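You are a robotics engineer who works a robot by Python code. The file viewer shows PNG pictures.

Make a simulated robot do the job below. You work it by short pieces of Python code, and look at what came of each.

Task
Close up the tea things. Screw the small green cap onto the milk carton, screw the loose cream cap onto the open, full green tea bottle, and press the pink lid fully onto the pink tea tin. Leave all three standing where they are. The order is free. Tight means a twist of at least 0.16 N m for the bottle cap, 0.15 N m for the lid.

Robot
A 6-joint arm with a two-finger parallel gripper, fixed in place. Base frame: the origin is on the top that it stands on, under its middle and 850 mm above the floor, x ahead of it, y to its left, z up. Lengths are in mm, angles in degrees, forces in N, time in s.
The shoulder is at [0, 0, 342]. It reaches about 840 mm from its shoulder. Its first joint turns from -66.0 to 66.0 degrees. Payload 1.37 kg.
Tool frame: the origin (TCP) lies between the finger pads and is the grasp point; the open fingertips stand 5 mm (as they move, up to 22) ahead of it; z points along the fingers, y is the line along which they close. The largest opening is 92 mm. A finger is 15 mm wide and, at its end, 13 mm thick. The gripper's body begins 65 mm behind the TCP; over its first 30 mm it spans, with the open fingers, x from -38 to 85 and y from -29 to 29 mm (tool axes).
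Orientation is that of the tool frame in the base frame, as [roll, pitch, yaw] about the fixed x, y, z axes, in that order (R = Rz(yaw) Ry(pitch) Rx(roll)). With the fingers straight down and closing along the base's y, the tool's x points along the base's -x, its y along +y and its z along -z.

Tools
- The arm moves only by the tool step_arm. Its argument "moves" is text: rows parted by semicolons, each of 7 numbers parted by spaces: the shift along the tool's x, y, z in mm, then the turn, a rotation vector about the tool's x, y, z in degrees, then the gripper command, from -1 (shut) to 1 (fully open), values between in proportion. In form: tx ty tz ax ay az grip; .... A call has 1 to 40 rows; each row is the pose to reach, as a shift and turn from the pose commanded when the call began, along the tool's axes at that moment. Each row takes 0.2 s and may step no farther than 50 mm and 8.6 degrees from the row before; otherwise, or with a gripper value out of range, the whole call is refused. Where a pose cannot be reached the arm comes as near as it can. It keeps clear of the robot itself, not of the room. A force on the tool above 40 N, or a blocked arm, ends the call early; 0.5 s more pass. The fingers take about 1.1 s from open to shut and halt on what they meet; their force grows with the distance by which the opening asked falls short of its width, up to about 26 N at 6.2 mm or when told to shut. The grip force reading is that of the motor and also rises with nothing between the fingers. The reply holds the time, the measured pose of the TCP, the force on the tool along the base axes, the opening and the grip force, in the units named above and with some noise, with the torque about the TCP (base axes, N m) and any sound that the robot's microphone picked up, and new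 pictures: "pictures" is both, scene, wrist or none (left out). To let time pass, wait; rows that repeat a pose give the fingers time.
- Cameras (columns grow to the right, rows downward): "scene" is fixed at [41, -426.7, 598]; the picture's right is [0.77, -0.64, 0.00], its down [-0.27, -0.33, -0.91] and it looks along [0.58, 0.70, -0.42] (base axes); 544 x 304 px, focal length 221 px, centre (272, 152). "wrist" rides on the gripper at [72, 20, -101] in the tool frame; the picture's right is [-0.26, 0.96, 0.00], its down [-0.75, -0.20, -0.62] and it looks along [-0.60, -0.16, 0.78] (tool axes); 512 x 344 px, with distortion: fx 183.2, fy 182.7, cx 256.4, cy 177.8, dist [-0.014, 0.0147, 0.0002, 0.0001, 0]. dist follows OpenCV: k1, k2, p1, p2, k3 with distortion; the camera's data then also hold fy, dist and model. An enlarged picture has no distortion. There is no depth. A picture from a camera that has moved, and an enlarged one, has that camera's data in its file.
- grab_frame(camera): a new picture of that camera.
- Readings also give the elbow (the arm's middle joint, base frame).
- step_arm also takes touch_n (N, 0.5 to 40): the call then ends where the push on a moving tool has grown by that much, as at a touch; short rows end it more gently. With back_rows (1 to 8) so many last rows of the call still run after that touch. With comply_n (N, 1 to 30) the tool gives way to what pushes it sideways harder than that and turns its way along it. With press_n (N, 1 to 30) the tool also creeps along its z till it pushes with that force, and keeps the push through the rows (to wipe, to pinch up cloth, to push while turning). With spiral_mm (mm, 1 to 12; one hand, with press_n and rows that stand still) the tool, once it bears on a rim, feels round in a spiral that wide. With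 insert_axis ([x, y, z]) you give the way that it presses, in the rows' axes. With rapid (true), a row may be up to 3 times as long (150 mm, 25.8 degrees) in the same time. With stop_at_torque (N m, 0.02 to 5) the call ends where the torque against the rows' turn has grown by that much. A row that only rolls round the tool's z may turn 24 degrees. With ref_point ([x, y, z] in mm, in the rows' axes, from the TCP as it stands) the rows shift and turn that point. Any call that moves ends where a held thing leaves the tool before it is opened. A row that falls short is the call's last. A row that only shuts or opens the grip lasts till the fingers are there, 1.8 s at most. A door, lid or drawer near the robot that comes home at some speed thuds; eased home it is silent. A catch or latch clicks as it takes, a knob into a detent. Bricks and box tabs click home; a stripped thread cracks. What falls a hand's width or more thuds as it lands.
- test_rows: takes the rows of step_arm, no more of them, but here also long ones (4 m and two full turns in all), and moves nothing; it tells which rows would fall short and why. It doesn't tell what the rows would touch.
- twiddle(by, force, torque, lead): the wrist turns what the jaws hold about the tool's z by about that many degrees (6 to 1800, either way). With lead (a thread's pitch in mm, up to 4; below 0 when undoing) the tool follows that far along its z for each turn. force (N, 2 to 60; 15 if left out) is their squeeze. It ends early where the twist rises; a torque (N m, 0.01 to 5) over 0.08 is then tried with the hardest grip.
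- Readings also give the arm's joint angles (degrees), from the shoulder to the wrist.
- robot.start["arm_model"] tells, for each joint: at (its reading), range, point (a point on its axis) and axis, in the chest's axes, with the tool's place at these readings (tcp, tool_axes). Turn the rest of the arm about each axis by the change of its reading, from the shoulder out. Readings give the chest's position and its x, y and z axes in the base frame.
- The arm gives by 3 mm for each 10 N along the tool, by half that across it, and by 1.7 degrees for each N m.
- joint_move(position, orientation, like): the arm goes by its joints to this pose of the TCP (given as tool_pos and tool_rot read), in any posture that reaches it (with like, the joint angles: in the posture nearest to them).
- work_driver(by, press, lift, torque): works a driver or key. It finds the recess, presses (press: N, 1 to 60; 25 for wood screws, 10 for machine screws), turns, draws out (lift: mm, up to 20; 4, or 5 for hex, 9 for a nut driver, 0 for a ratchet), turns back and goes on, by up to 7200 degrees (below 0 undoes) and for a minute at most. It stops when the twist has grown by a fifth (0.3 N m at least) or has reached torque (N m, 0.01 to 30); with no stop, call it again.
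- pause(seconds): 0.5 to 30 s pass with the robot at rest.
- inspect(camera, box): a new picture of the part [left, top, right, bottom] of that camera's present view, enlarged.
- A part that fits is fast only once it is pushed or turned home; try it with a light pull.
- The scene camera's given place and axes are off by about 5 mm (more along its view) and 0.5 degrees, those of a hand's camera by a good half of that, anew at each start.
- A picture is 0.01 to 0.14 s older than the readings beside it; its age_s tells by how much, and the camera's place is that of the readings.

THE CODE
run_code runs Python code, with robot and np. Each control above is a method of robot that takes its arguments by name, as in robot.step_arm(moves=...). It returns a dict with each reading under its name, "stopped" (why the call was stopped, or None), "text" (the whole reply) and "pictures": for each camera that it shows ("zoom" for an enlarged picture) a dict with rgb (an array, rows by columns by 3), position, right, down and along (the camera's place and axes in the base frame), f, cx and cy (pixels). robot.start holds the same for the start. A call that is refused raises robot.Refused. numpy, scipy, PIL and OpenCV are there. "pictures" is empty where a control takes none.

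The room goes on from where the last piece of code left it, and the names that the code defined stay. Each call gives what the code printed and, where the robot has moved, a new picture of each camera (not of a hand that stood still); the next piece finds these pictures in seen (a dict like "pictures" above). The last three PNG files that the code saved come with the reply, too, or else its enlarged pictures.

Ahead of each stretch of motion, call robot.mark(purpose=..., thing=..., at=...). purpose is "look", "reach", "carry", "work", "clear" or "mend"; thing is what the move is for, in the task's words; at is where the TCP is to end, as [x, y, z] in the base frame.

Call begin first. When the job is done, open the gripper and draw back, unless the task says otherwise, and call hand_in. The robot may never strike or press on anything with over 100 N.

Request:
begin()

```text
The code runs in /workdir/runs/start0.
clock: 0.0
tool_pos: [372.2, -155.0, 368.4]
tool_rot: [-179.9, 0.1, -180.0]
force: [-0.2, 0.9, -0.5]
moment: [-0.02, -0.02, 0.02]
grip_width: 91.7
gripper_force: 0.0
joint angles: [22.6, 18.4, 0.0, 100.6, 0.0, 60.8, -22.6]
elbow: [130.8, -53.1, 669.5]
chest position: [-1.1, 1.2, 341.8]
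chest axes: [[1.0, 0.0, 0.0], [0.0, 1.0, 0.0], [0.0, 0.0, 1.0]]
at 0 s; pictures: scene, wrist
```

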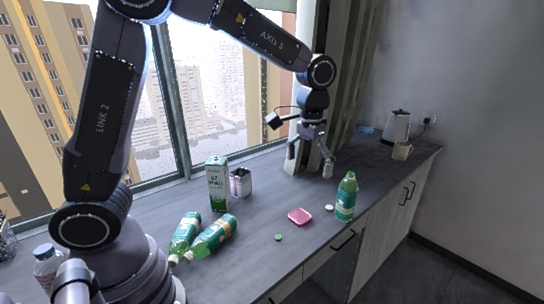

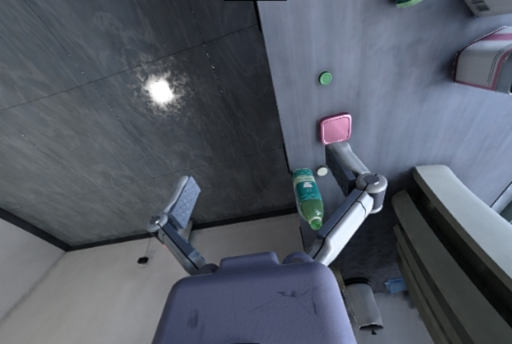

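```python
print(robot.start.keys())
print(robot.start['text'])
print(robot.start['arm_model'])
for k,v in robot.start['pictures'].items():
    print(k,{a:b for a,b in v.items() if a!='rgb'})
r=robot.inspect(camera='scene',box=[190,140,280,220])
print(r['text'])
r=robot.inspect(camera='scene',box=[265,160,375,250])
r=robot.inspect(camera='scene',box=[150,140,380,280])
```

```text
dict_keys(['stopped', 'text', 'clock', 'tool_pos', 'tool_rot', 'force', 'moment', 'grip_width', 'gripper_force', 'joint angles', 'elbow', 'chest position', 'chest axes', 'pictures', 'arm_model'])
clock: 0.0
tool_pos: [372.2, -155.0, 368.4]
tool_rot: [-179.9, 0.1, -180.0]
force: [-0.2, 0.9, -0.5]
moment: [-0.02, -0.02, 0.02]
grip_width: 91.7
gripper_force: 0.0
joint angles: [22.6, 18.4, 0.0, 100.6, 0.0, 60.8, -22.6]
elbow: [130.8, -53.1, 669.5]
chest position: [-1.1, 1.2, 341.8]
chest axes: [[1.0, 0.0, 0.0], [0.0, 1.0, 0.0], [0.0, 0.0, 1.0]]
{'at': [22.58, 18.45, 0.0, 100.63, -0.01, 60.84, -22.63], 'range': [[-64.0, 64.0], [-84.0, 118.0], [0.0, 0.0], [2.0, 147.0], [-164.0, 164.0], [-115.0, 115.0], [-172.0, 172.0]], 'point': [[0.0, 0.0, -122.0], [0.0, 0.0, 0.0], [31.4, -13.1, 102.0], [131.4, -54.6, 330.4], [217.8, -90.6, 313.2], [372.3, -154.8, 220.1], [372.4, -154.9, 152.1]], 'axis': [[0.0, 0.0, -1.0], [0.384, 0.9234, 0.0], [0.0, 0.0, 0.0], [0.384, 0.9234, 0.0], [0.807, -0.3356, -0.486], [0.3839, 0.9234, -0.0001], [0.0013, -0.0007, -1.0]], 'slides': [False, False, False, False, False, False, False], 'tcp': [372.6, -155.0, 26.1], 'tool_axes': [[-1.0, -0.0009, -0.0013], [-0.0009, 1.0, -0.0007], [0.0013, -0.0007, -1.0]]}
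scene {'position': array([  41. , -426.7,  598. ]), 'right': array([ 0.7686, -0.6398,  0.    ]), 'down': array([-0.271 , -0.3256, -0.9058]), 'along': array([ 0.5795,  0.6962, -0.4236]), 'f': 221.0, 'cx': 272.0, 'cy': 152.0, 'age_s': 0.019}
wrist {'position': array([ 299.6, -134.8,  469. ]), 'right': array([0.2608, 0.9654, 0.0011]), 'down': array([ 0.7531, -0.2041,  0.6255]), 'along': array([ 0.6041, -0.1623, -0.7803]), 'f': 183.2, 'cx': 256.4, 'cy': 177.8, 'fy': 182.7, 'dist': array([-0.014 ,  0.0147,  0.0002,  0.0001,  0.    ]), 'model': 'radial', 'age_s': 0.023}
3.80 times; it has an f, cx and cy of its own
at 0 s; pictures: 002_zoom.png, 003_zoom.png, 004_zoom.png
```

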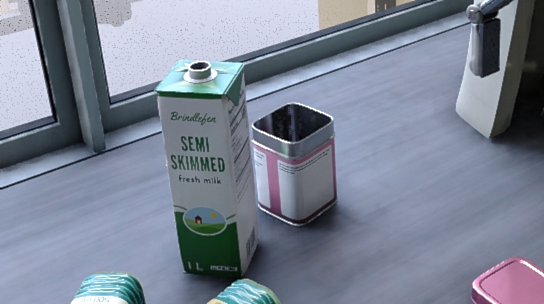

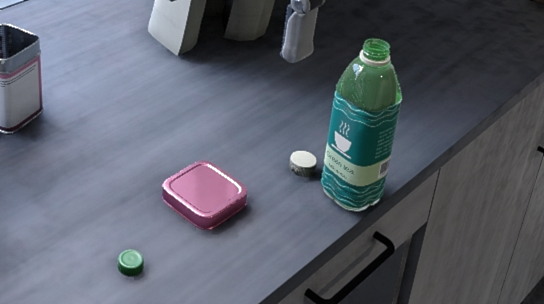

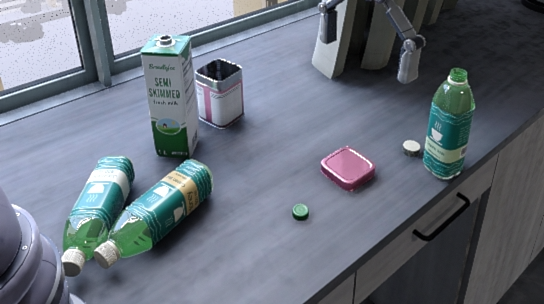

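```python
import cv2, pickle
from PIL import Image
from scipy.spatial.transform import Rotation as Rot
Z={}
def zoom(name,cam,box,scale=2):
    r=robot.inspect(camera=cam,box=box)
    p=r['pictures']['zoom']; Z[name]=p
    im=Image.fromarray(p['rgb']); im=im.resize((im.width*scale,im.height*scale),Image.LANCZOS); im.save(name+'.png')
    print(name,r['text'],{a:b for a,b in p.items() if a!='rgb'},p['rgb'].shape)
    return p
def ray(p,u,v):
    if 'dist' in p and p['dist'] is not None:
        K=np.array([[p['f'],0,p['cx']],[0,p.get('fy',p['f']),p['cy']],[0,0,1]])
        x,y=cv2.undistortPoints(np.array([[[u,v]]],float),K,np.array(p['dist'],float))[0,0]
    else:
        x=(u-p['cx'])/p['f']; y=(v-p['cy'])/p.get('fy',p['f'])
    d=p['along']+x*p['right']+y*p['down']
    return np.array(p['position'],float),d/np.linalg.norm(d)
def onz(p,u,v,z):
    o,d=ray(p,u,v); return o+d*(z-o[2])/d[2]
def proj(p,P):
    P=np.atleast_2d(np.array(P,float))-p['position']
    x=P@p['right']/(P@p['along']); y=P@p['down']/(P@p['along'])
    if 'dist' in p and p['dist'] is not None:
        k1,k2,p1,p2,k3=p['dist']; r2=x*x+y*y; s=1+k1*r2+k2*r2*r2+k3*r2**3
        x,y=x*s+2*p1*x*y+p2*(r2+2*x*x), y*s+p1*(r2+2*y*y)+2*p2*x*y
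    return np.stack([p['cx']+p['f']*x,p['cy']+p.get('fy',p['f'])*y],1)
def tri(obs):
    A=np.zeros((3,3));b=np.zeros(3);rs=[]
    for p,u,v in obs:
        o,d=ray(p,u,v);M=np.eye(3)-np.outer(d,d);A+=M;b+=M@o;rs.append((o,M))
    X=np.linalg.solve(A,b)
    return X,[np.linalg.norm(M@(X-o)) for o,M in rs]
np.set_printoptions(precision=2,suppress=True)
zoom('s_carton','scene',[185,148,275,198])
zoom('s_lid','scene',[250,198,340,248])
zoom('s_bottle','scene',[290,166,390,228])
```

```text
s_carton 6.04 times; it has an f, cx and cy of its own {'position': array([  41. , -426.7,  598. ]), 'right': array([ 0.77, -0.64,  0.  ]), 'down': array([-0.27, -0.33, -0.91]), 'along': array([ 0.58,  0.7 , -0.42]), 'f': 1335.6, 'cx': 525.9, 'cy': 25.1, 'age_s': 0.019} (304, 544, 3)
s_lid 6.04 times; it has an f, cx and cy of its own {'position': array([  41. , -426.7,  598. ]), 'right': array([ 0.77, -0.64,  0.  ]), 'down': array([-0.27, -0.33, -0.91]), 'along': array([ 0.58,  0.7 , -0.42]), 'f': 1335.6, 'cx': 133.0, 'cy': -277.2, 'age_s': 0.019} (304, 544, 3)
s_bottle 4.90 times; it has an f, cx and cy of its own {'position': array([  41. , -426.7,  598. ]), 'right': array([ 0.77, -0.64,  0.  ]), 'down': array([-0.27, -0.33, -0.91]), 'along': array([ 0.58,  0.7 , -0.42]), 'f': 1083.4, 'cx': -61.4, 'cy': -68.6, 'age_s': 0.019} (304, 544, 3)
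at 0 s; pictures: s_carton.png, s_lid.png, s_bottle.png
```

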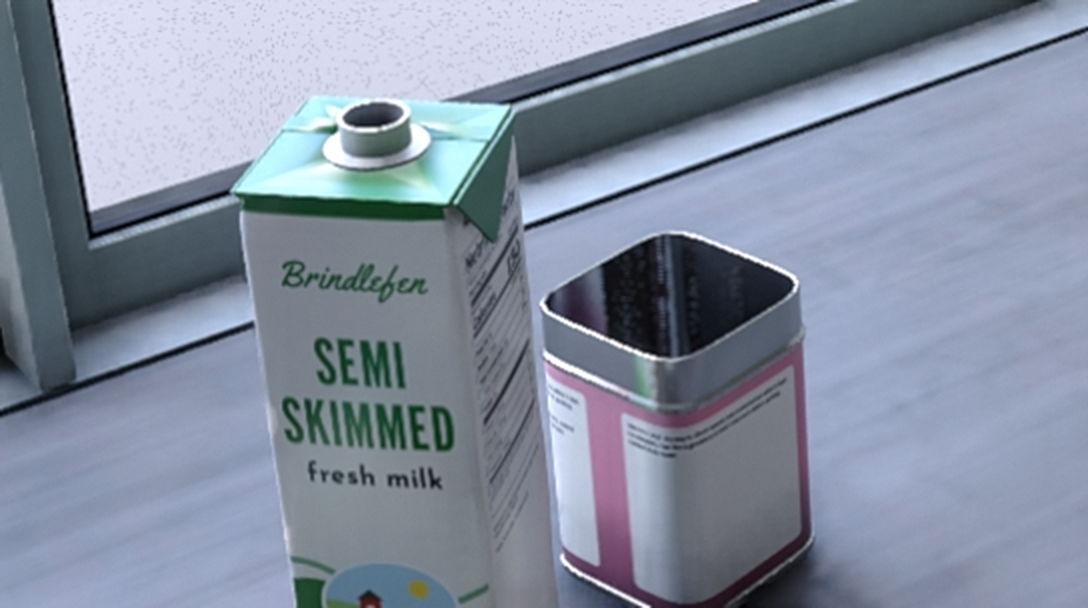

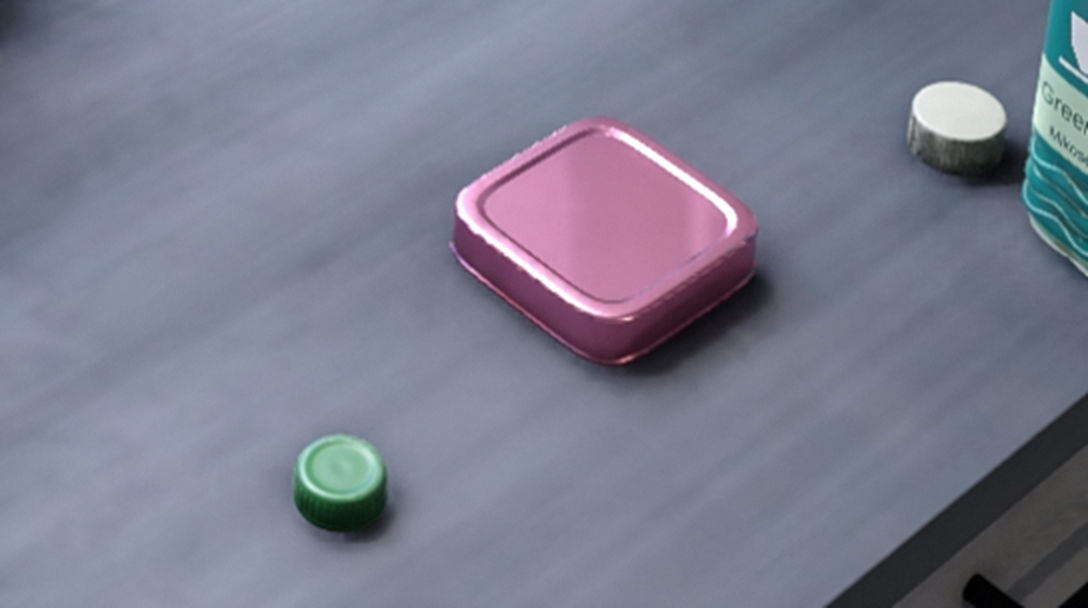

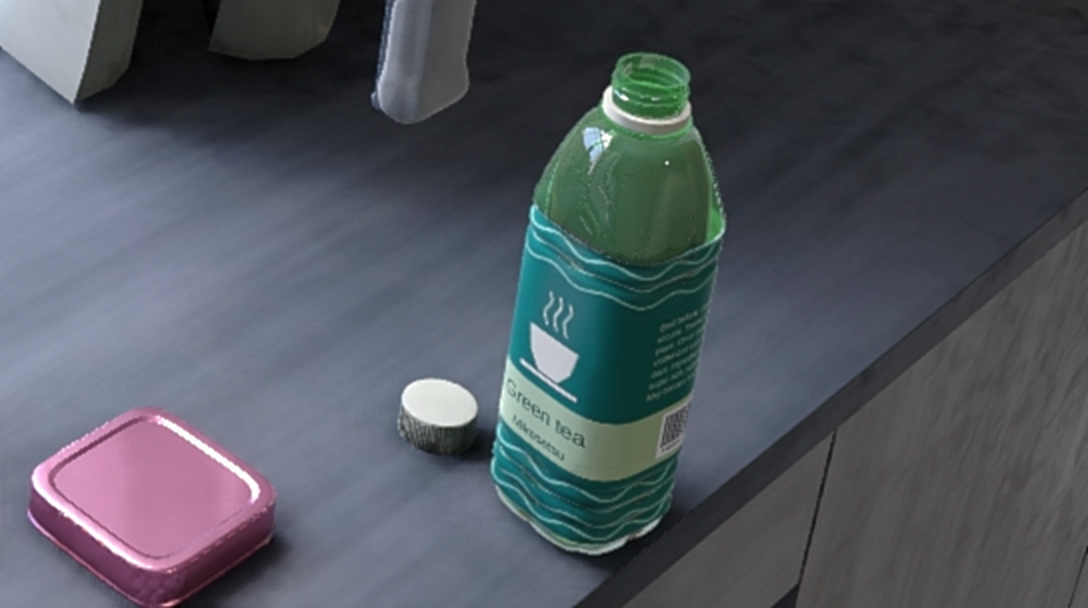

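```python
zoom('w_caps','wrist',[280,60,400,150])
zoom('w_bottle','wrist',[265,155,380,235])
zoom('w_carton','wrist',[380,0,512,100])
```

```text
w_caps 3.81 times; it has an f, cx and cy of its own {'position': array([ 299.6, -134.8,  469. ]), 'right': array([0.26, 0.97, 0.  ]), 'down': array([ 0.75, -0.2 ,  0.63]), 'along': array([ 0.6 , -0.16, -0.78]), 'f': 698.6, 'cx': -63.5, 'cy': 451.9, 'age_s': 0.023} (346, 512, 3)
w_bottle 4.29 times; it has an f, cx and cy of its own {'position': array([ 299.6, -134.8,  469. ]), 'right': array([0.26, 0.97, 0.  ]), 'down': array([ 0.75, -0.2 ,  0.63]), 'along': array([ 0.6 , -0.16, -0.78]), 'f': 786.7, 'cx': -28.7, 'cy': 98.5, 'age_s': 0.023} (346, 512, 3)
w_carton 3.42 times; it has an f, cx and cy of its own {'position': array([ 299.6, -134.8,  469. ]), 'right': array([0.26, 0.97, 0.  ]), 'down': array([ 0.75, -0.2 ,  0.63]), 'along': array([ 0.6 , -0.16, -0.78]), 'f': 626.2, 'cx': -376.9, 'cy': 604.2, 'age_s': 0.023} (346, 512, 3)
at 0 s; pictures: w_caps.png, w_bottle.png, w_carton.png
```

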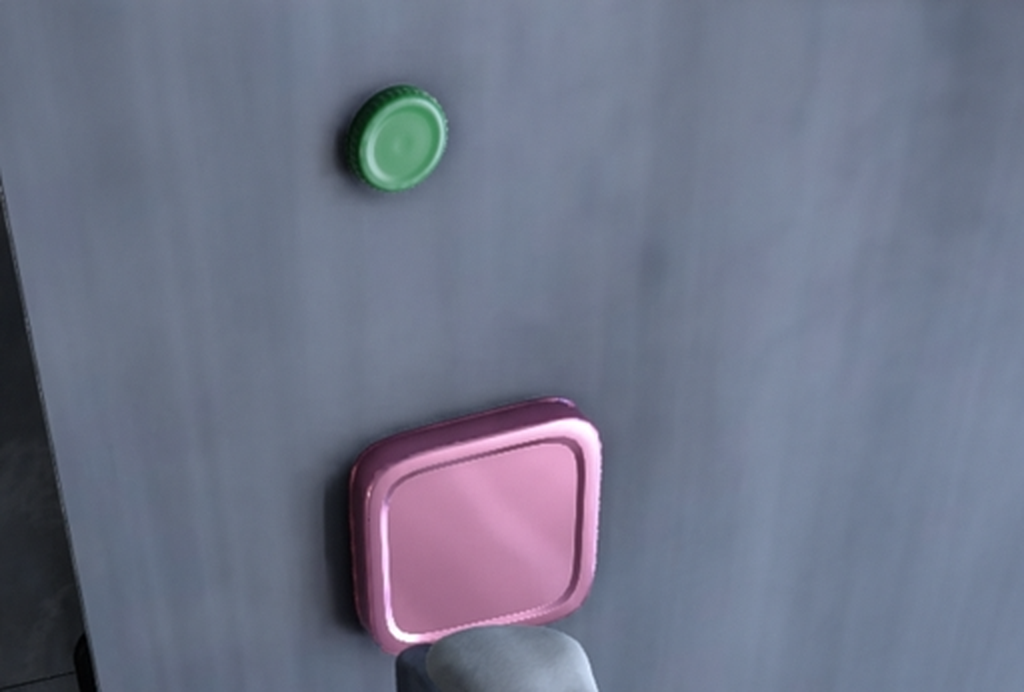

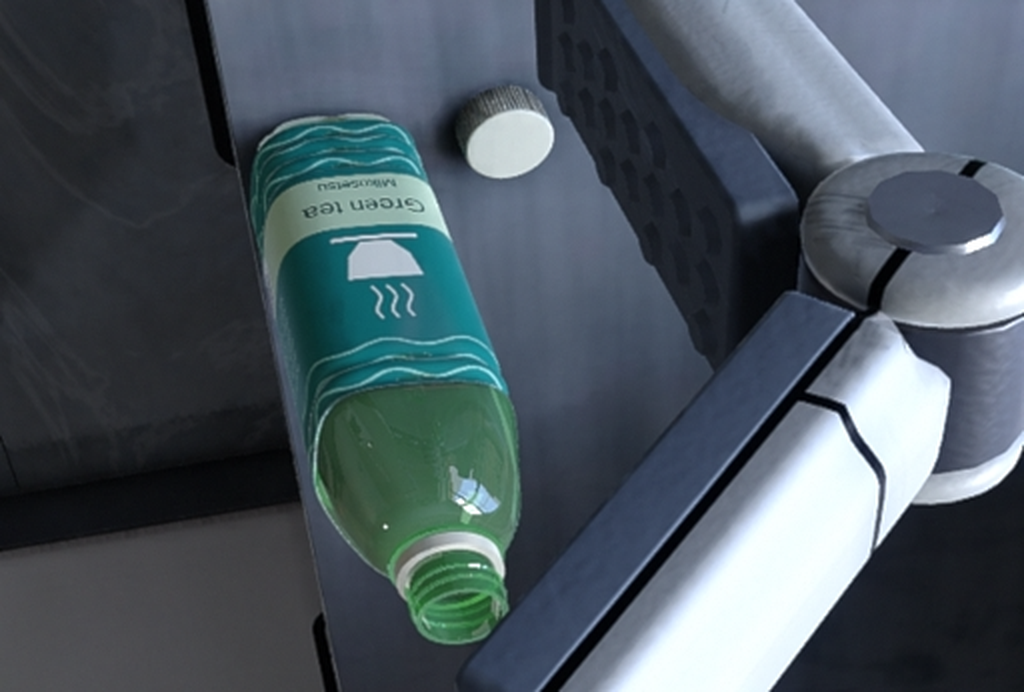

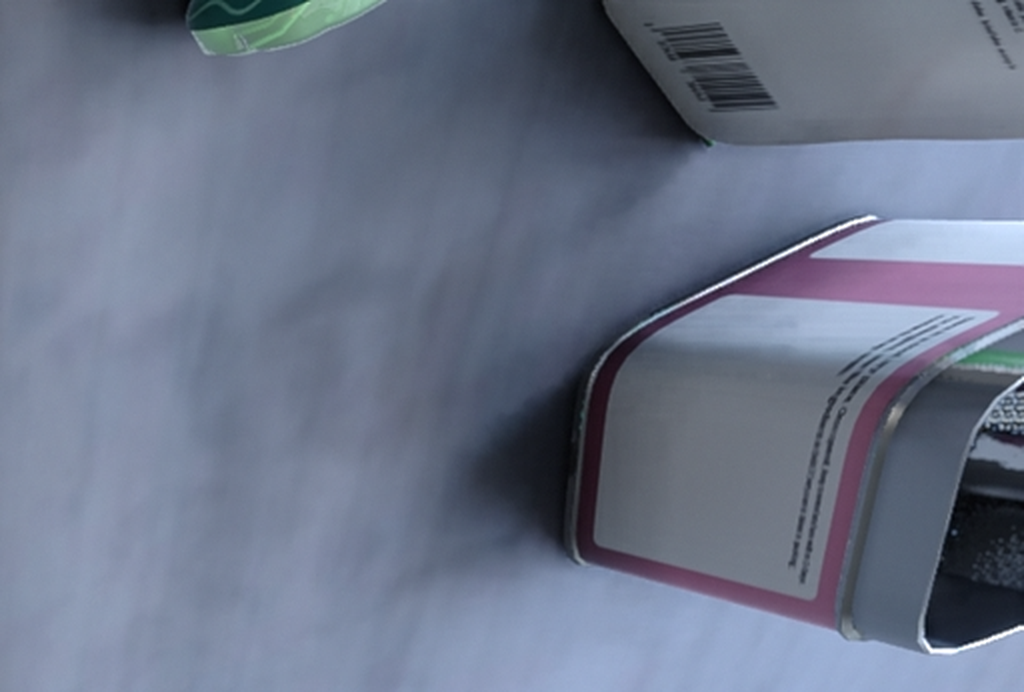

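```python
def O(n,u,v): return (Z[n],u/2,v/2)
print('green cap',tri([O('s_lid',341,467),O('w_caps',403,145)]))
print('cream cap',tri([O('s_lid',958,110),O('w_bottle',510,143)]))
print('mouth',tri([O('s_bottle',652,73),O('w_bottle',459,612)]))
print('lid',tri([O('s_lid',606,214),O('w_caps',483,535)]))
for z in (0,12,15):
    print(z,onz(*O('s_lid',341,467),z),onz(*O('w_caps',403,145),z),onz(*O('s_lid',958,110),z),onz(*O('w_bottle',510,143),z))
zoom('s_base','scene',[190,170,280,220])
zoom('s_neck','scene',[205,150,235,167],2)
zoom('s_tin','scene',[218,163,263,188],2)
```

```text
green cap (array([418.99,  -6.47,  13.37]), [np.float64(0.3548654000370877), np.float64(0.35486540003705314)])
cream cap (array([675.14, -26.6 ,  20.31]), [np.float64(0.7473335655181559), np.float64(0.7473335655181093)])
mouth (array([678.51, -91.62, 205.43]), [np.float64(1.047803586916727), np.float64(1.0478035869164761)])
lid (array([546.68,  13.62,  20.19]), [np.float64(0.5364728647892224), np.float64(0.5364728647892635)])
0 [427.36   3.37   0.  ] [422.77  -2.95   0.  ] [696.42 -12.49   0.  ] [693.06 -21.94   0.  ]
12 [419.61  -5.26  12.  ] [419.62  -6.32  12.  ] [683.27 -20.8   12.  ] [683.   -24.82  12.  ]
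15 [417.67  -7.42  15.  ] [418.83  -7.17  15.  ] [679.98 -22.88  15.  ] [680.48 -25.55  15.  ]
s_base 6.04 times; it has an f, cx and cy of its own {'position': array([  41. , -426.7,  598. ]), 'right': array([ 0.77, -0.64,  0.  ]), 'down': array([-0.27, -0.33, -0.91]), 'along': array([ 0.58,  0.7 , -0.42]), 'f': 1335.6, 'cx': 495.6, 'cy': -107.9, 'age_s': 0.019} (304, 544, 3)
s_neck 16.00 times; it has an f, cx and cy of its own {'position': array([  41. , -426.7,  598. ]), 'right': array([ 0.77, -0.64,  0.  ]), 'down': array([-0.27, -0.33, -0.91]), 'along': array([ 0.58,  0.7 , -0.42]), 'f': 3535.3, 'cx': 1104.0, 'cy': 48.0, 'age_s': 0.019} (304, 544, 3)
s_tin 12.09 times; it has an f, cx and cy of its own {'position': array([  41. , -426.7,  598. ]), 'right': array([ 0.77, -0.64,  0.  ]), 'down': array([-0.27, -0.33, -0.91]), 'along': array([ 0.58,  0.7 , -0.42]), 'f': 2671.1, 'cx': 652.8, 'cy': -132.1, 'age_s': 0.019} (304, 544, 3)
at 0 s; pictures: s_base.png, s_neck.png, s_tin.png
```

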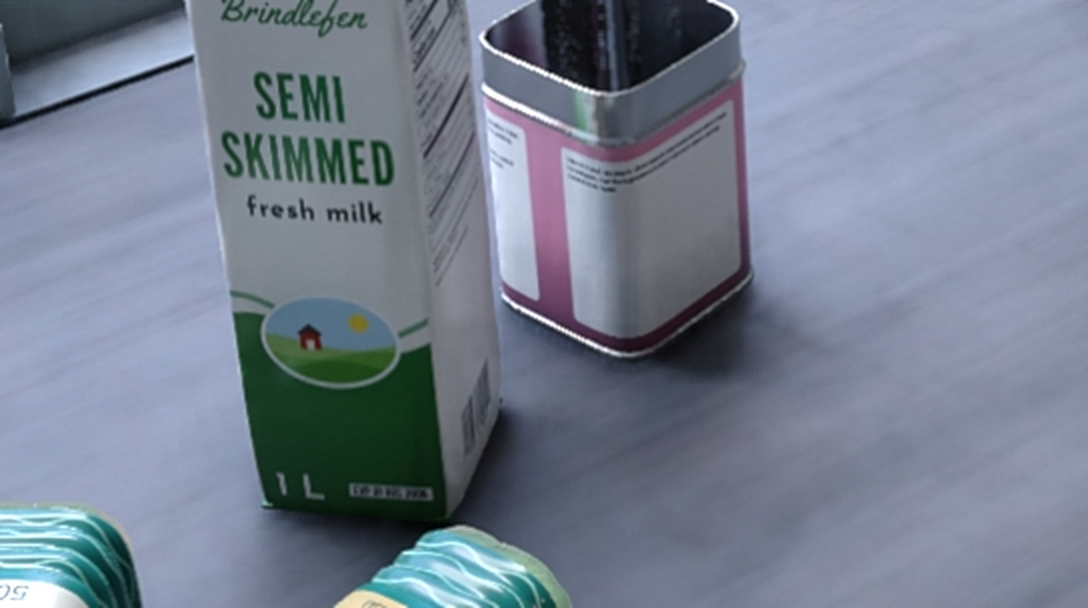

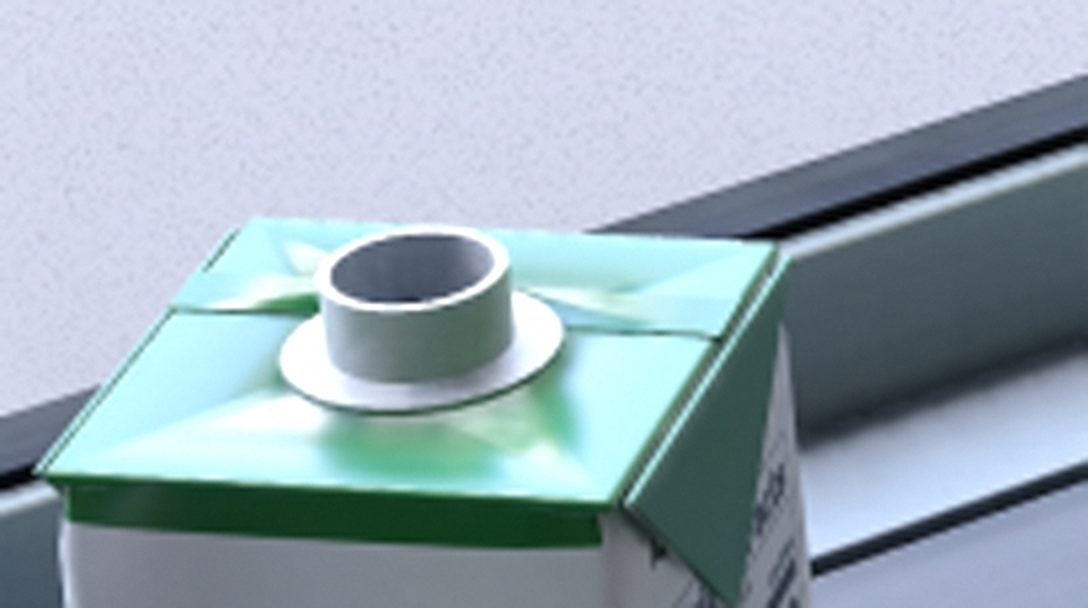

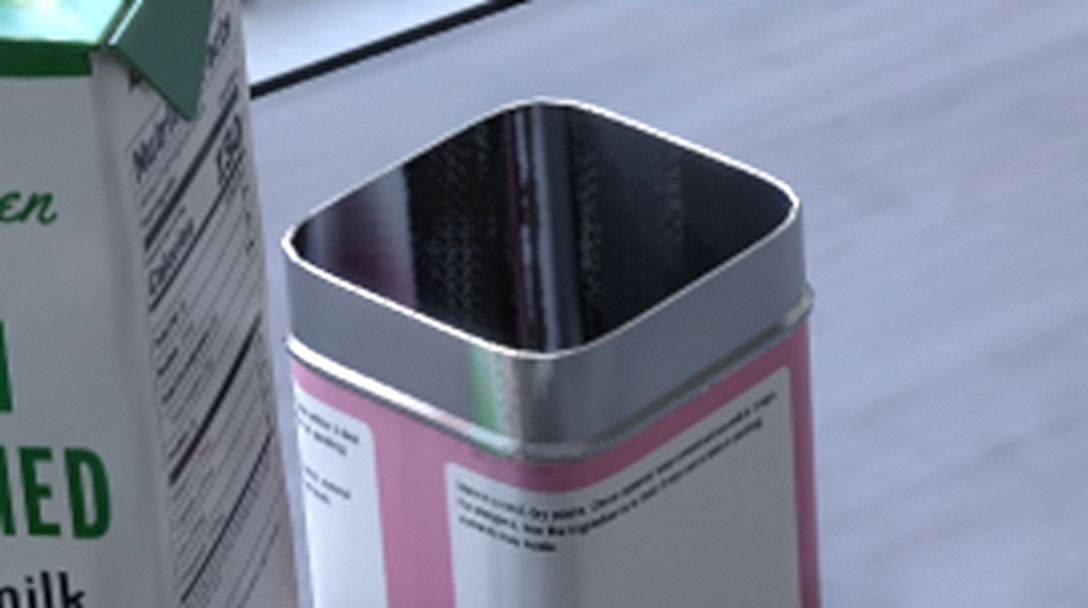

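```python
B=[onz(*O('s_base',u,v),0) for u,v in [(263,507),(448,520),(502,402)]]
print(B, np.linalg.norm(B[0]-B[1]),np.linalg.norm(B[2]-B[1]),(B[0]+B[2])/2)
print(tri([O('s_base',502,402),O('w_carton',712,146)]))
for z in (190,195,200,205,210):
    T=np.array([onz(*O('s_neck',u,v),z) for u,v in [(45,472),(612,502),(777,243),(250,218)]])
    print(z,T[:,:2].ravel(),T.mean(0))
for z in (205,210,215,220):
    print(onz(*O('s_neck',414,268),z), onz(*O('s_neck',422,349),z-12))
for z in (90,95,100,105,110):
    T=np.array([onz(*O('s_tin',u,v),z) for u,v in [(284,245),(540,357),(800,205),(540,100)]])
    print(z,T[:,:2].ravel(),T.mean(0))
print([onz(*O('s_base',u,v),1) for u,v in [(501,297),(628,355),(752,272)]])
```

```text
[array([306.28, 273.08,   0.  ]), array([350.66, 227.72,   0.  ]), array([396.22, 270.45,   0.  ])] 63.45909273875435 62.459782376717854 [351.25 271.77   0.  ]
(array([397.43, 274.66,  -2.46]), [np.float64(1.0636734301409878), np.float64(1.0636734301410866)])
190 [326.36 329.69 375.94 278.38 426.76 328.49 377.25 379.36] [376.58 328.98 190.  ]
195 [322.86 320.42 371.84 269.74 422.03 319.23 373.12 369.48] [372.46 319.72 195.  ]
200 [319.37 311.15 367.73 261.1  417.3  309.98 369.   359.6 ] [368.35 310.46 200.  ]
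205 [315.87 301.88 363.63 252.46 412.57 300.72 364.88 349.72] [364.24 301.2  205.  ]
210 [312.37 292.61 359.52 243.82 407.85 291.47 360.76 339.85] [360.13 291.94 210.  ]
[374.26 323.45 205.  ] [374.64 324.8  193.  ]
[370.02 313.9  210.  ] [370.52 315.53 198.  ]
[365.78 304.36 215.  ] [366.4  306.25 203.  ]
[361.54 294.81 220.  ] [362.28 296.97 208.  ]
90 [446.14 357.82 461.51 293.65 528.61 308.47 512.91 374.72] [487.29 333.67  90.  ]
95 [442.16 350.1  457.38 286.56 523.81 301.23 508.27 366.83] [482.9  326.18  95.  ]
100 [438.17 342.38 453.24 279.47 519.01 293.99 503.62 358.95] [478.51 318.7  100.  ]
105 [434.18 334.66 449.1  272.38 514.21 286.76 498.98 351.06] [474.12 311.21 105.  ]
110 [430.19 326.94 444.96 265.29 509.41 279.52 494.34 343.17] [469.72 303.73 110.  ]
[array([427.11, 323.79,   1.  ]), array([444.46, 263.61,   1.  ]), array([508.44, 276.75,   1.  ])]
at 0 s; pictures: none, as the robot has not moved
```

```python
zoom('s_grip','scene',[230,80,380,185])
zoom('s_bbase','scene',[312,195,368,227])
zoom('w_full','wrist',[130,130,400,310])
```

```text
s_grip 2.89 times; it has an f, cx and cy of its own {'position': array([  41. , -426.7,  598. ]), 'right': array([ 0.77, -0.64,  0.  ]), 'down': array([-0.27, -0.33, -0.91]), 'along': array([ 0.58,  0.7 , -0.42]), 'f': 639.7, 'cx': 176.5, 'cy': 208.5, 'age_s': 0.019} (304, 544, 3)
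s_bbase 9.50 times; it has an f, cx and cy of its own {'position': array([  41. , -426.7,  598. ]), 'right': array([ 0.77, -0.64,  0.  ]), 'down': array([-0.27, -0.33, -0.91]), 'along': array([ 0.58,  0.7 , -0.42]), 'f': 2099.1, 'cx': -374.0, 'cy': -408.5, 'age_s': 0.019} (304, 544, 3)
w_full 1.89 times; it has an f, cx and cy of its own {'position': array([ 299.6, -134.8,  469. ]), 'right': array([0.26, 0.97, 0.  ]), 'down': array([ 0.75, -0.2 ,  0.63]), 'along': array([ 0.6 , -0.16, -0.78]), 'f': 346.3, 'cx': 239.7, 'cy': 92.5, 'age_s': 0.023} (346, 512, 3)
at 0 s; pictures: s_grip.png, s_bbase.png, w_full.png
```

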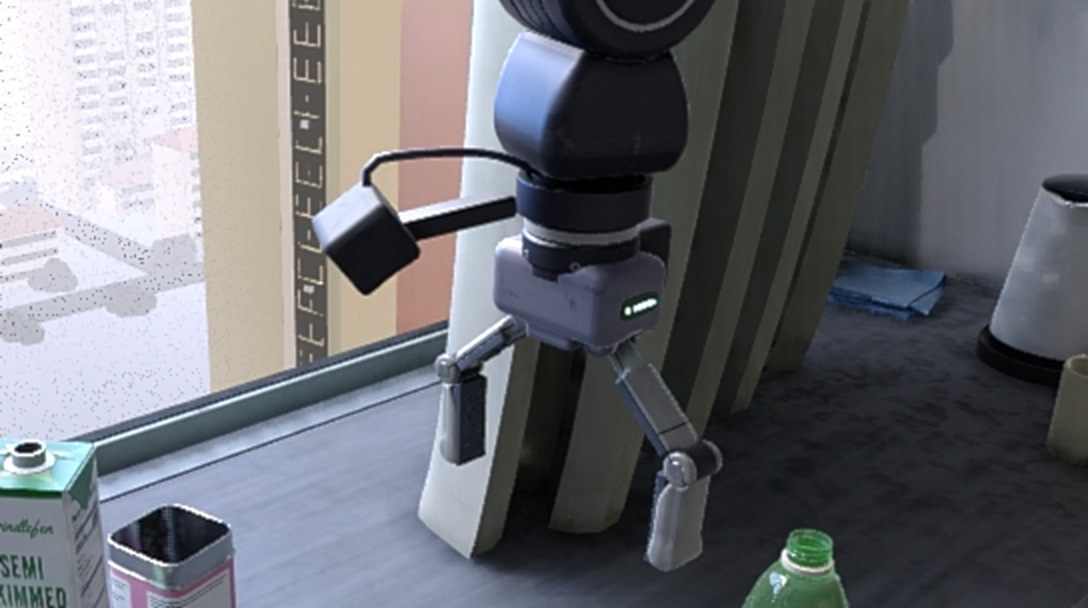

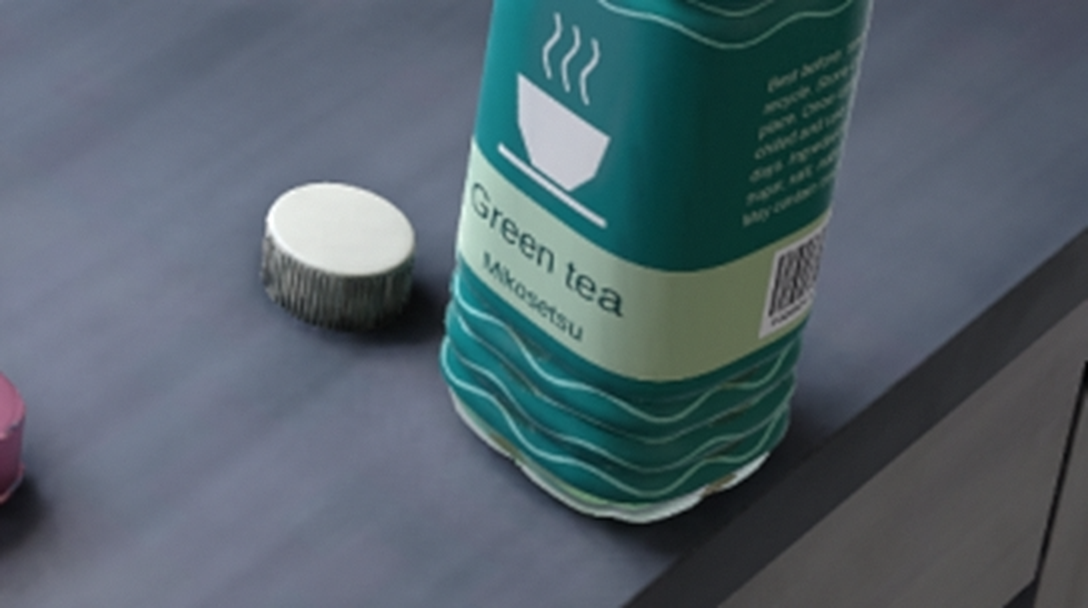

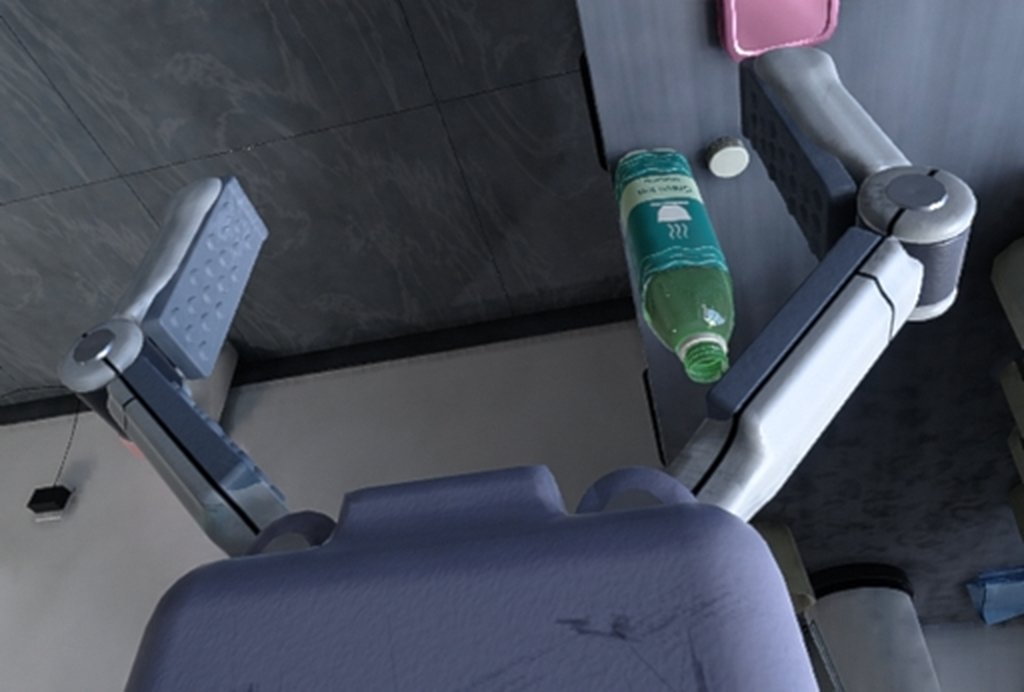

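```python
from scipy.optimize import least_squares
AM=robot.start['arm_model']; CH=np.array([0,0,342.])
def Rrpy(rpy): return Rot.from_euler('xyz',rpy,degrees=True).as_matrix()
def rv(v): return Rot.from_rotvec(np.radians(v)).as_matrix()
def fk(q):
    p=np.array(AM['tcp']);R=np.array(AM['tool_axes']).T
    for i in range(6,-1,-1):
        a=np.array(AM['axis'][i])
        if not a.any(): continue
        M=rv(a/np.linalg.norm(a)*(q[i]-AM['at'][i])); c=np.array(AM['point'][i])
        p=c+M@(p-c);R=M@R
    return p+CH,R
IDX=[0,1,3,4,5,6]
LO=np.array([AM['range'][i][0] for i in IDX]);HI=np.array([AM['range'][i][1] for i in IDX])
def ik(p,R,q0=None):
    q0=np.array(AM['at'] if q0 is None else q0,float)
    def f(x):
        q=np.zeros(7);q[IDX]=x;pp,RR=fk(q)
        return np.r_[pp-p,300*Rot.from_matrix(RR@R.T).as_rotvec()]
    s=least_squares(f,np.clip(q0[IDX],LO+.01,HI-.01),bounds=(LO,HI))
    q=np.zeros(7);q[IDX]=s.x
    return q,np.linalg.norm(s.fun)
R0=np.diag([-1.,1,-1])
def ori(yaw,lean=0):
    # yaw: azimuth toward which the fingers lean (camera on the opposite side)
    return rv([0,0,yaw])@rv([0,-lean,0])@R0
S=robot.start
def pose(r): return np.array(r['tool_pos'],float),Rrpy(r['tool_rot'])
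p0,Rs=pose(S)
def totool(pic,p,R):
    d=dict(pic); d['position']=R.T@(pic['position']-p)
    for k in('right','down','along'): d[k]=R.T@pic[k]
    return d
wt=totool(Z['w_full'],p0,Rs); print({k:wt[k] for k in('position','right','down','along')})
def onax(p,u,v,ax,val):
    o,d=ray(p,u,v); return o+d*(val-o[ax])/d[ax]
for u,v in [(233,177),(268,238),(155,320),(208,375)]: print('Lpad',onax(wt,u/2,v/2,1,-45.9))
for u,v in [(742,62),(742,135),(828,195)]: print('Rpad',onax(wt,u/2,v/2,1,45.9))
for u,v in [(92,345),(917,190),(295,545),(635,510)]: print('pivot',onax(wt,u/2,v/2,0,11))
for lean in (0,15,20,25,30,35,40,45,60):
    out=[]
    for yaw in (-90,-75,-60,-45,-30,0,30,45,60):
        q,e=ik(np.array([678.5,-91.6,210])-ori(yaw,lean)[:,2]*12,ori(yaw,lean))
        q2,e2=ik(np.array([677,-26,10])-ori(yaw,lean)[:,2]*12,ori(yaw,lean))
        out.append('%3d/%3d'%(q[3] if e<.5 else -e,q2[3] if e2<.5 else -e2))
    print(lean,out)
print(onz(*O('s_bbase',700,540),0),onz(*O('s_bbase',1088,228),0),onz(*O('s_bbase',640,522),2),onz(*O('s_bbase',455,405),2),onz(*O('s_bbase',770,460),2))
```

```text
{'position': array([  72.42,   20.02, -100.76]), 'right': array([-0.26,  0.97, -0.  ]), 'down': array([-0.75, -0.21, -0.62]), 'along': array([-0.6 , -0.16,  0.78])}
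Lpad [  6.6  -45.9    2.94]
Lpad [ -8.82 -45.9    1.99]
Lpad [  9.08 -45.9  -34.03]
Lpad [ -5.89 -45.9  -33.08]
Rpad [11.61 45.9  -5.25]
Rpad [-3.73 45.9  -3.59]
Rpad [ 12.57  45.9  -38.77]
pivot [ 11.   -52.81 -38.58]
pivot [ 11.    55.59 -39.12]
pivot [ 11.   -14.8  -70.36]
pivot [ 11.    17.58 -71.21]
0 ['-38/-38', '-38/-38', '-38/-38', '-38/-38', '-38/-38', '-38/-38', '-38/-38', '-38/-38', '-38/-38']
15 ['-33/-40', '-22/-28', '-11/-17', ' -2/ -8', ' 23/ -1', ' 28/ 25', ' -3/ -3', '-11/-11', '-22/-21']
20 ['-32/-41', '-17/-26', ' -3/-12', ' 31/ 14', ' 39/ 33', ' 43/ 40', ' 31/ 30', ' -3/ -3', '-17/-16']
25 ['-31/-43', '-12/-25', ' 26/ -7', ' 41/ 31', ' 49/ 42', ' 53/ 49', ' 41/ 40', ' 25/ 24', '-13/-12']
30 ['-31/-46', ' -8/-24', ' 35/ -3', ' 49/ 38', ' 57/ 49', ' 60/ 56', ' 49/ 46', ' 34/ 33', ' -9/ -9']
35 ['-31/-50', ' -5/-25', ' 41/  0', ' 55/ 43', ' 63/ 54', ' 66/ 61', ' 55/ 51', ' 41/ 38', ' -5/ -7']
40 ['-31/-53', ' -2/-26', ' 46/ 19', ' 60/ 46', ' 68/ 58', ' 72/ 65', ' 60/ 55', ' 45/ 41', ' -2/ -6']
45 ['-31/-58', ' 13/-27', ' 49/ 21', ' 64/ 49', ' 72/ 61', ' 77/ 69', ' 64/ 58', ' 49/ 43', '  0/ -6']
60 ['-34/-73', ' 25/-37', ' 56/  0', ' 72/ 50', ' 82/ 65', ' 86/ 74', ' 72/ 61', ' 56/ 44', ' 23/-11']
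[ 672.9  -117.61    0.  ] [ 822.44 -117.74    0.  ] [ 666.01 -108.15    2.  ] [666.14 -64.13   2.  ] [ 701.67 -114.84    2.  ]
at 0 s; pictures: none, as the robot has not moved
```

```python
from scipy.special import comb
CMD={'p':p0.copy(),'R':R0.copy(),'w':92.}
LAST={'r':S}
def g_of(w): return float(np.clip(w/46-1,-1,1))
def tip(w): return 5+np.sqrt(2500-(w/2-8)**2)-32.6
def rows_of(seq):
    out=[]
    for p,R,w in seq:
        t=CMD['R'].T@(p-CMD['p']); a=np.degrees(Rot.from_matrix(CMD['R'].T@R).as_rotvec())
        out.append(' '.join('%.3f'%x for x in [*t,*a,g_of(w)]))
    return '; '.join(out)
def run(seq,quiet=False,**kw):
    r=robot.step_arm(moves=rows_of(seq),**kw); LAST['r']=r
    CMD['p'],CMD['R'],CMD['w']=np.array(seq[-1][0],float),seq[-1][1].copy(),seq[-1][2]
    if r['stopped'] or 'press_n' in kw or 'comply_n' in kw:
        CMD['p'],CMD['R']=pose(r)
    if not quiet: print(r['text'])
    return r
def bez(P,s):
    P=np.array(P,float);n=len(P)-1
    return sum(comb(n,i)*s**i*(1-s)**(n-i)*P[i] for i in range(n+1))
def ease(t,a=0.25):
    v=1/(1-a)
    return v*t*t/(2*a) if t<a else (1-v*(1-t)**2/(2*a) if t>1-a else v*(t-a/2))
def sample(fn,vmax=42,amax=8.2,nmin=3):
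    for n in range(nmin,200):
        seq=[fn(ease(i/n)) for i in range(n+1)]
        if all(np.linalg.norm(a[0]-b[0])<=vmax and np.degrees(Rot.from_matrix(a[1].T@b[1]).magnitude())<=amax for a,b in zip(seq,seq[1:])): return seq[1:]
def path(pts,R1=None,w1=None,**kw):
    P=[CMD['p']]+list(pts);Ra=CMD['R'].copy();R1=Ra if R1 is None else R1
    w0=CMD['w'];w1=w0 if w1 is None else w1
    d=Rot.from_matrix(R1@Ra.T).as_rotvec()
    return sample(lambda s:(bez(P,s),Rot.from_rotvec(d*s).as_matrix()@Ra,w0+(w1-w0)*s),**kw)
POSE={k:(p0,Rs) for k in Z if k.startswith('w_')}
Z['w0']=S['pictures']['wrist'];POSE['w0']=(p0,Rs)
def wz(name,box,scale=2):
    r=robot.inspect(camera='wrist',box=[int(round(b)) for b in box]);p=r['pictures']['zoom'];Z[name]=p;POSE[name]=pose(LAST['r'])
    im=Image.fromarray(p['rgb']); im.resize((im.width*scale,im.height*scale),Image.LANCZOS).save(name+'.png'); return p
seq=path([[410,-30,260],[419,-6,85]],ori(95),46)
print(len(seq)); print(robot.test_rows(moves=rows_of(seq))['text'])
robot.mark(purpose='reach',thing='small green cap',at=[419,-6,25])
r=run(seq)
```

```text
16
every row is in reach
clock: 3.9
tool_pos: [418.3, -5.8, 85.2]
tool_rot: [180.0, 0.1, -85.1]
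force: [-0.7, -0.1, -0.7]
moment: [0.01, 0.01, -0.01]
grip_width: 44.8
gripper_force: 0.0
joint angles: [0.9, 52.4, 0.0, 109.4, 0.5, 18.3, -96.4]
elbow: [304.5, -4.4, 535.9]
joints allow a turn about the tool's z of: [270.0, -70.0]
chest position: [-1.1, 1.2, 341.8]
chest axes: [[1.0, 0.0, 0.0], [0.0, 1.0, 0.0], [0.0, 0.0, 1.0]]
at 4 s; pictures: scene, wrist
```

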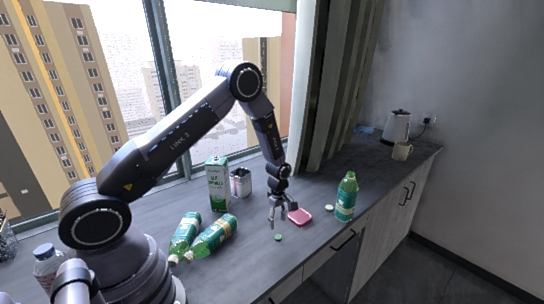

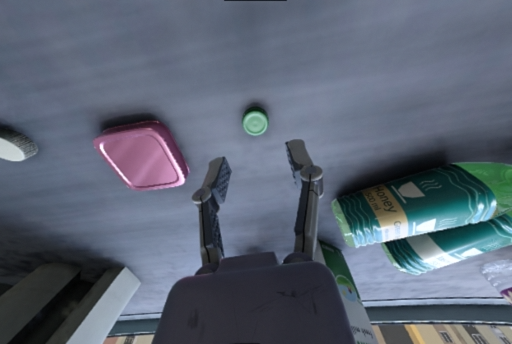

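```python
Z['w1']=seen['wrist'];POSE['w1']=pose(r)
wz('w1_cap',[214,93,299,150])
wz('w1_lid',[85,115,200,195])
wz('w1_fing',[170,125,350,245])
```

```text
at 4 s; pictures: w1_cap.png, w1_lid.png, w1_fing.png
```

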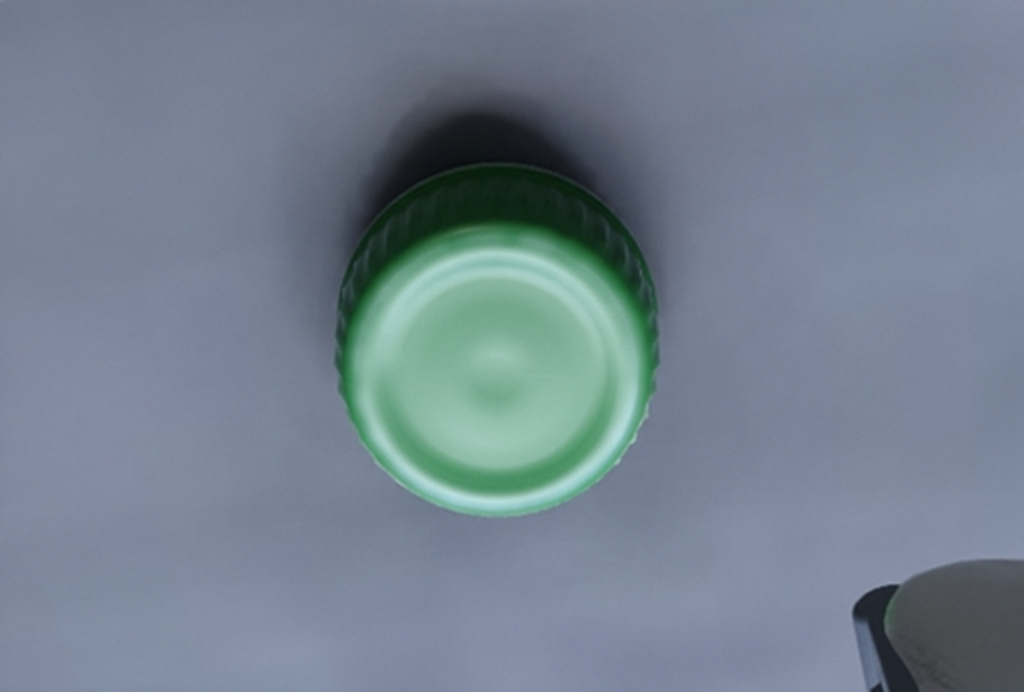

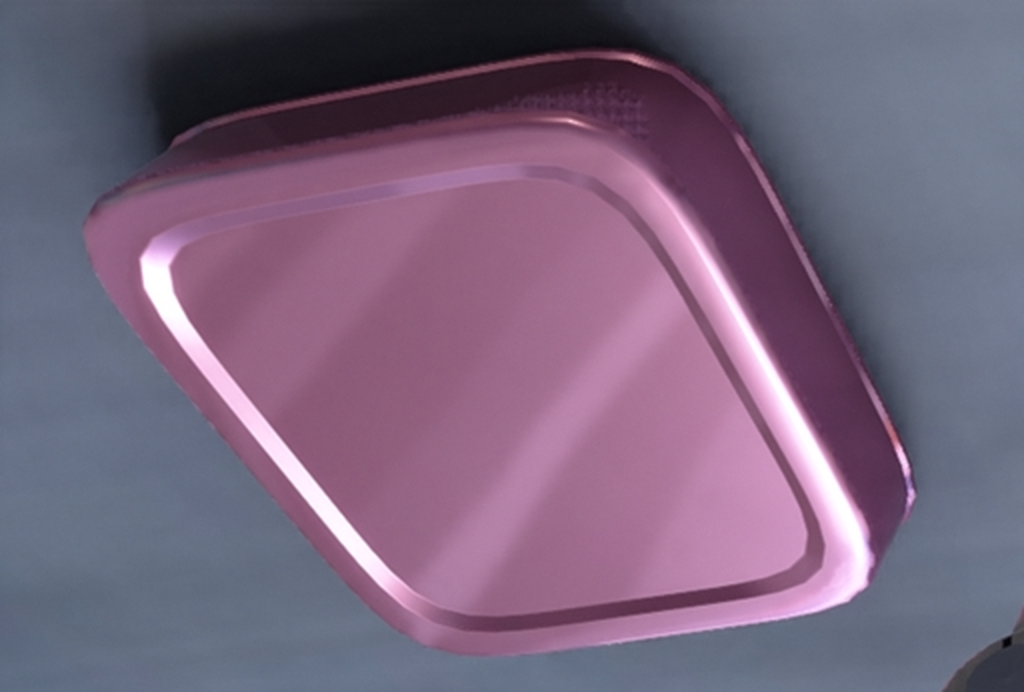

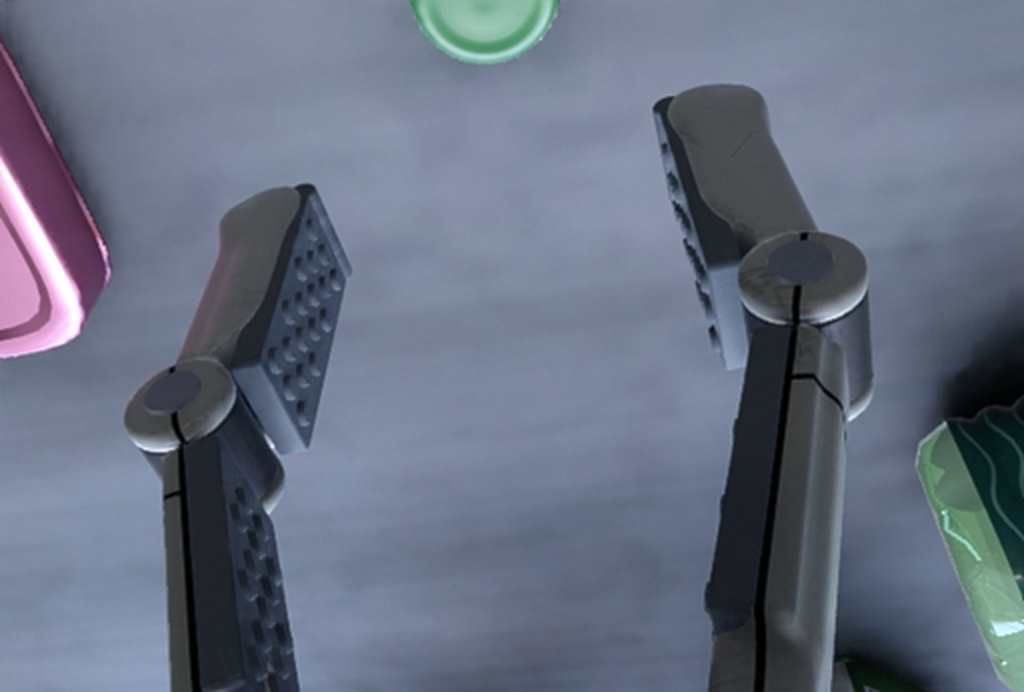

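```python
zoom('s1_f','scene',[235,193,325,243]);POSE['s1_f']=pose(r)
wz('w1_cream',[0,110,90,175])
```

```text
s1_f 6.04 times; it has an f, cx and cy of its own {'position': array([  41. , -426.7,  598. ]), 'right': array([ 0.77, -0.64,  0.  ]), 'down': array([-0.27, -0.33, -0.91]), 'along': array([ 0.58,  0.7 , -0.42]), 'f': 1335.6, 'cx': 223.6, 'cy': -246.9, 'age_s': 0.021} (304, 544, 3)
at 4 s; pictures: s1_f.png, w1_cream.png
```

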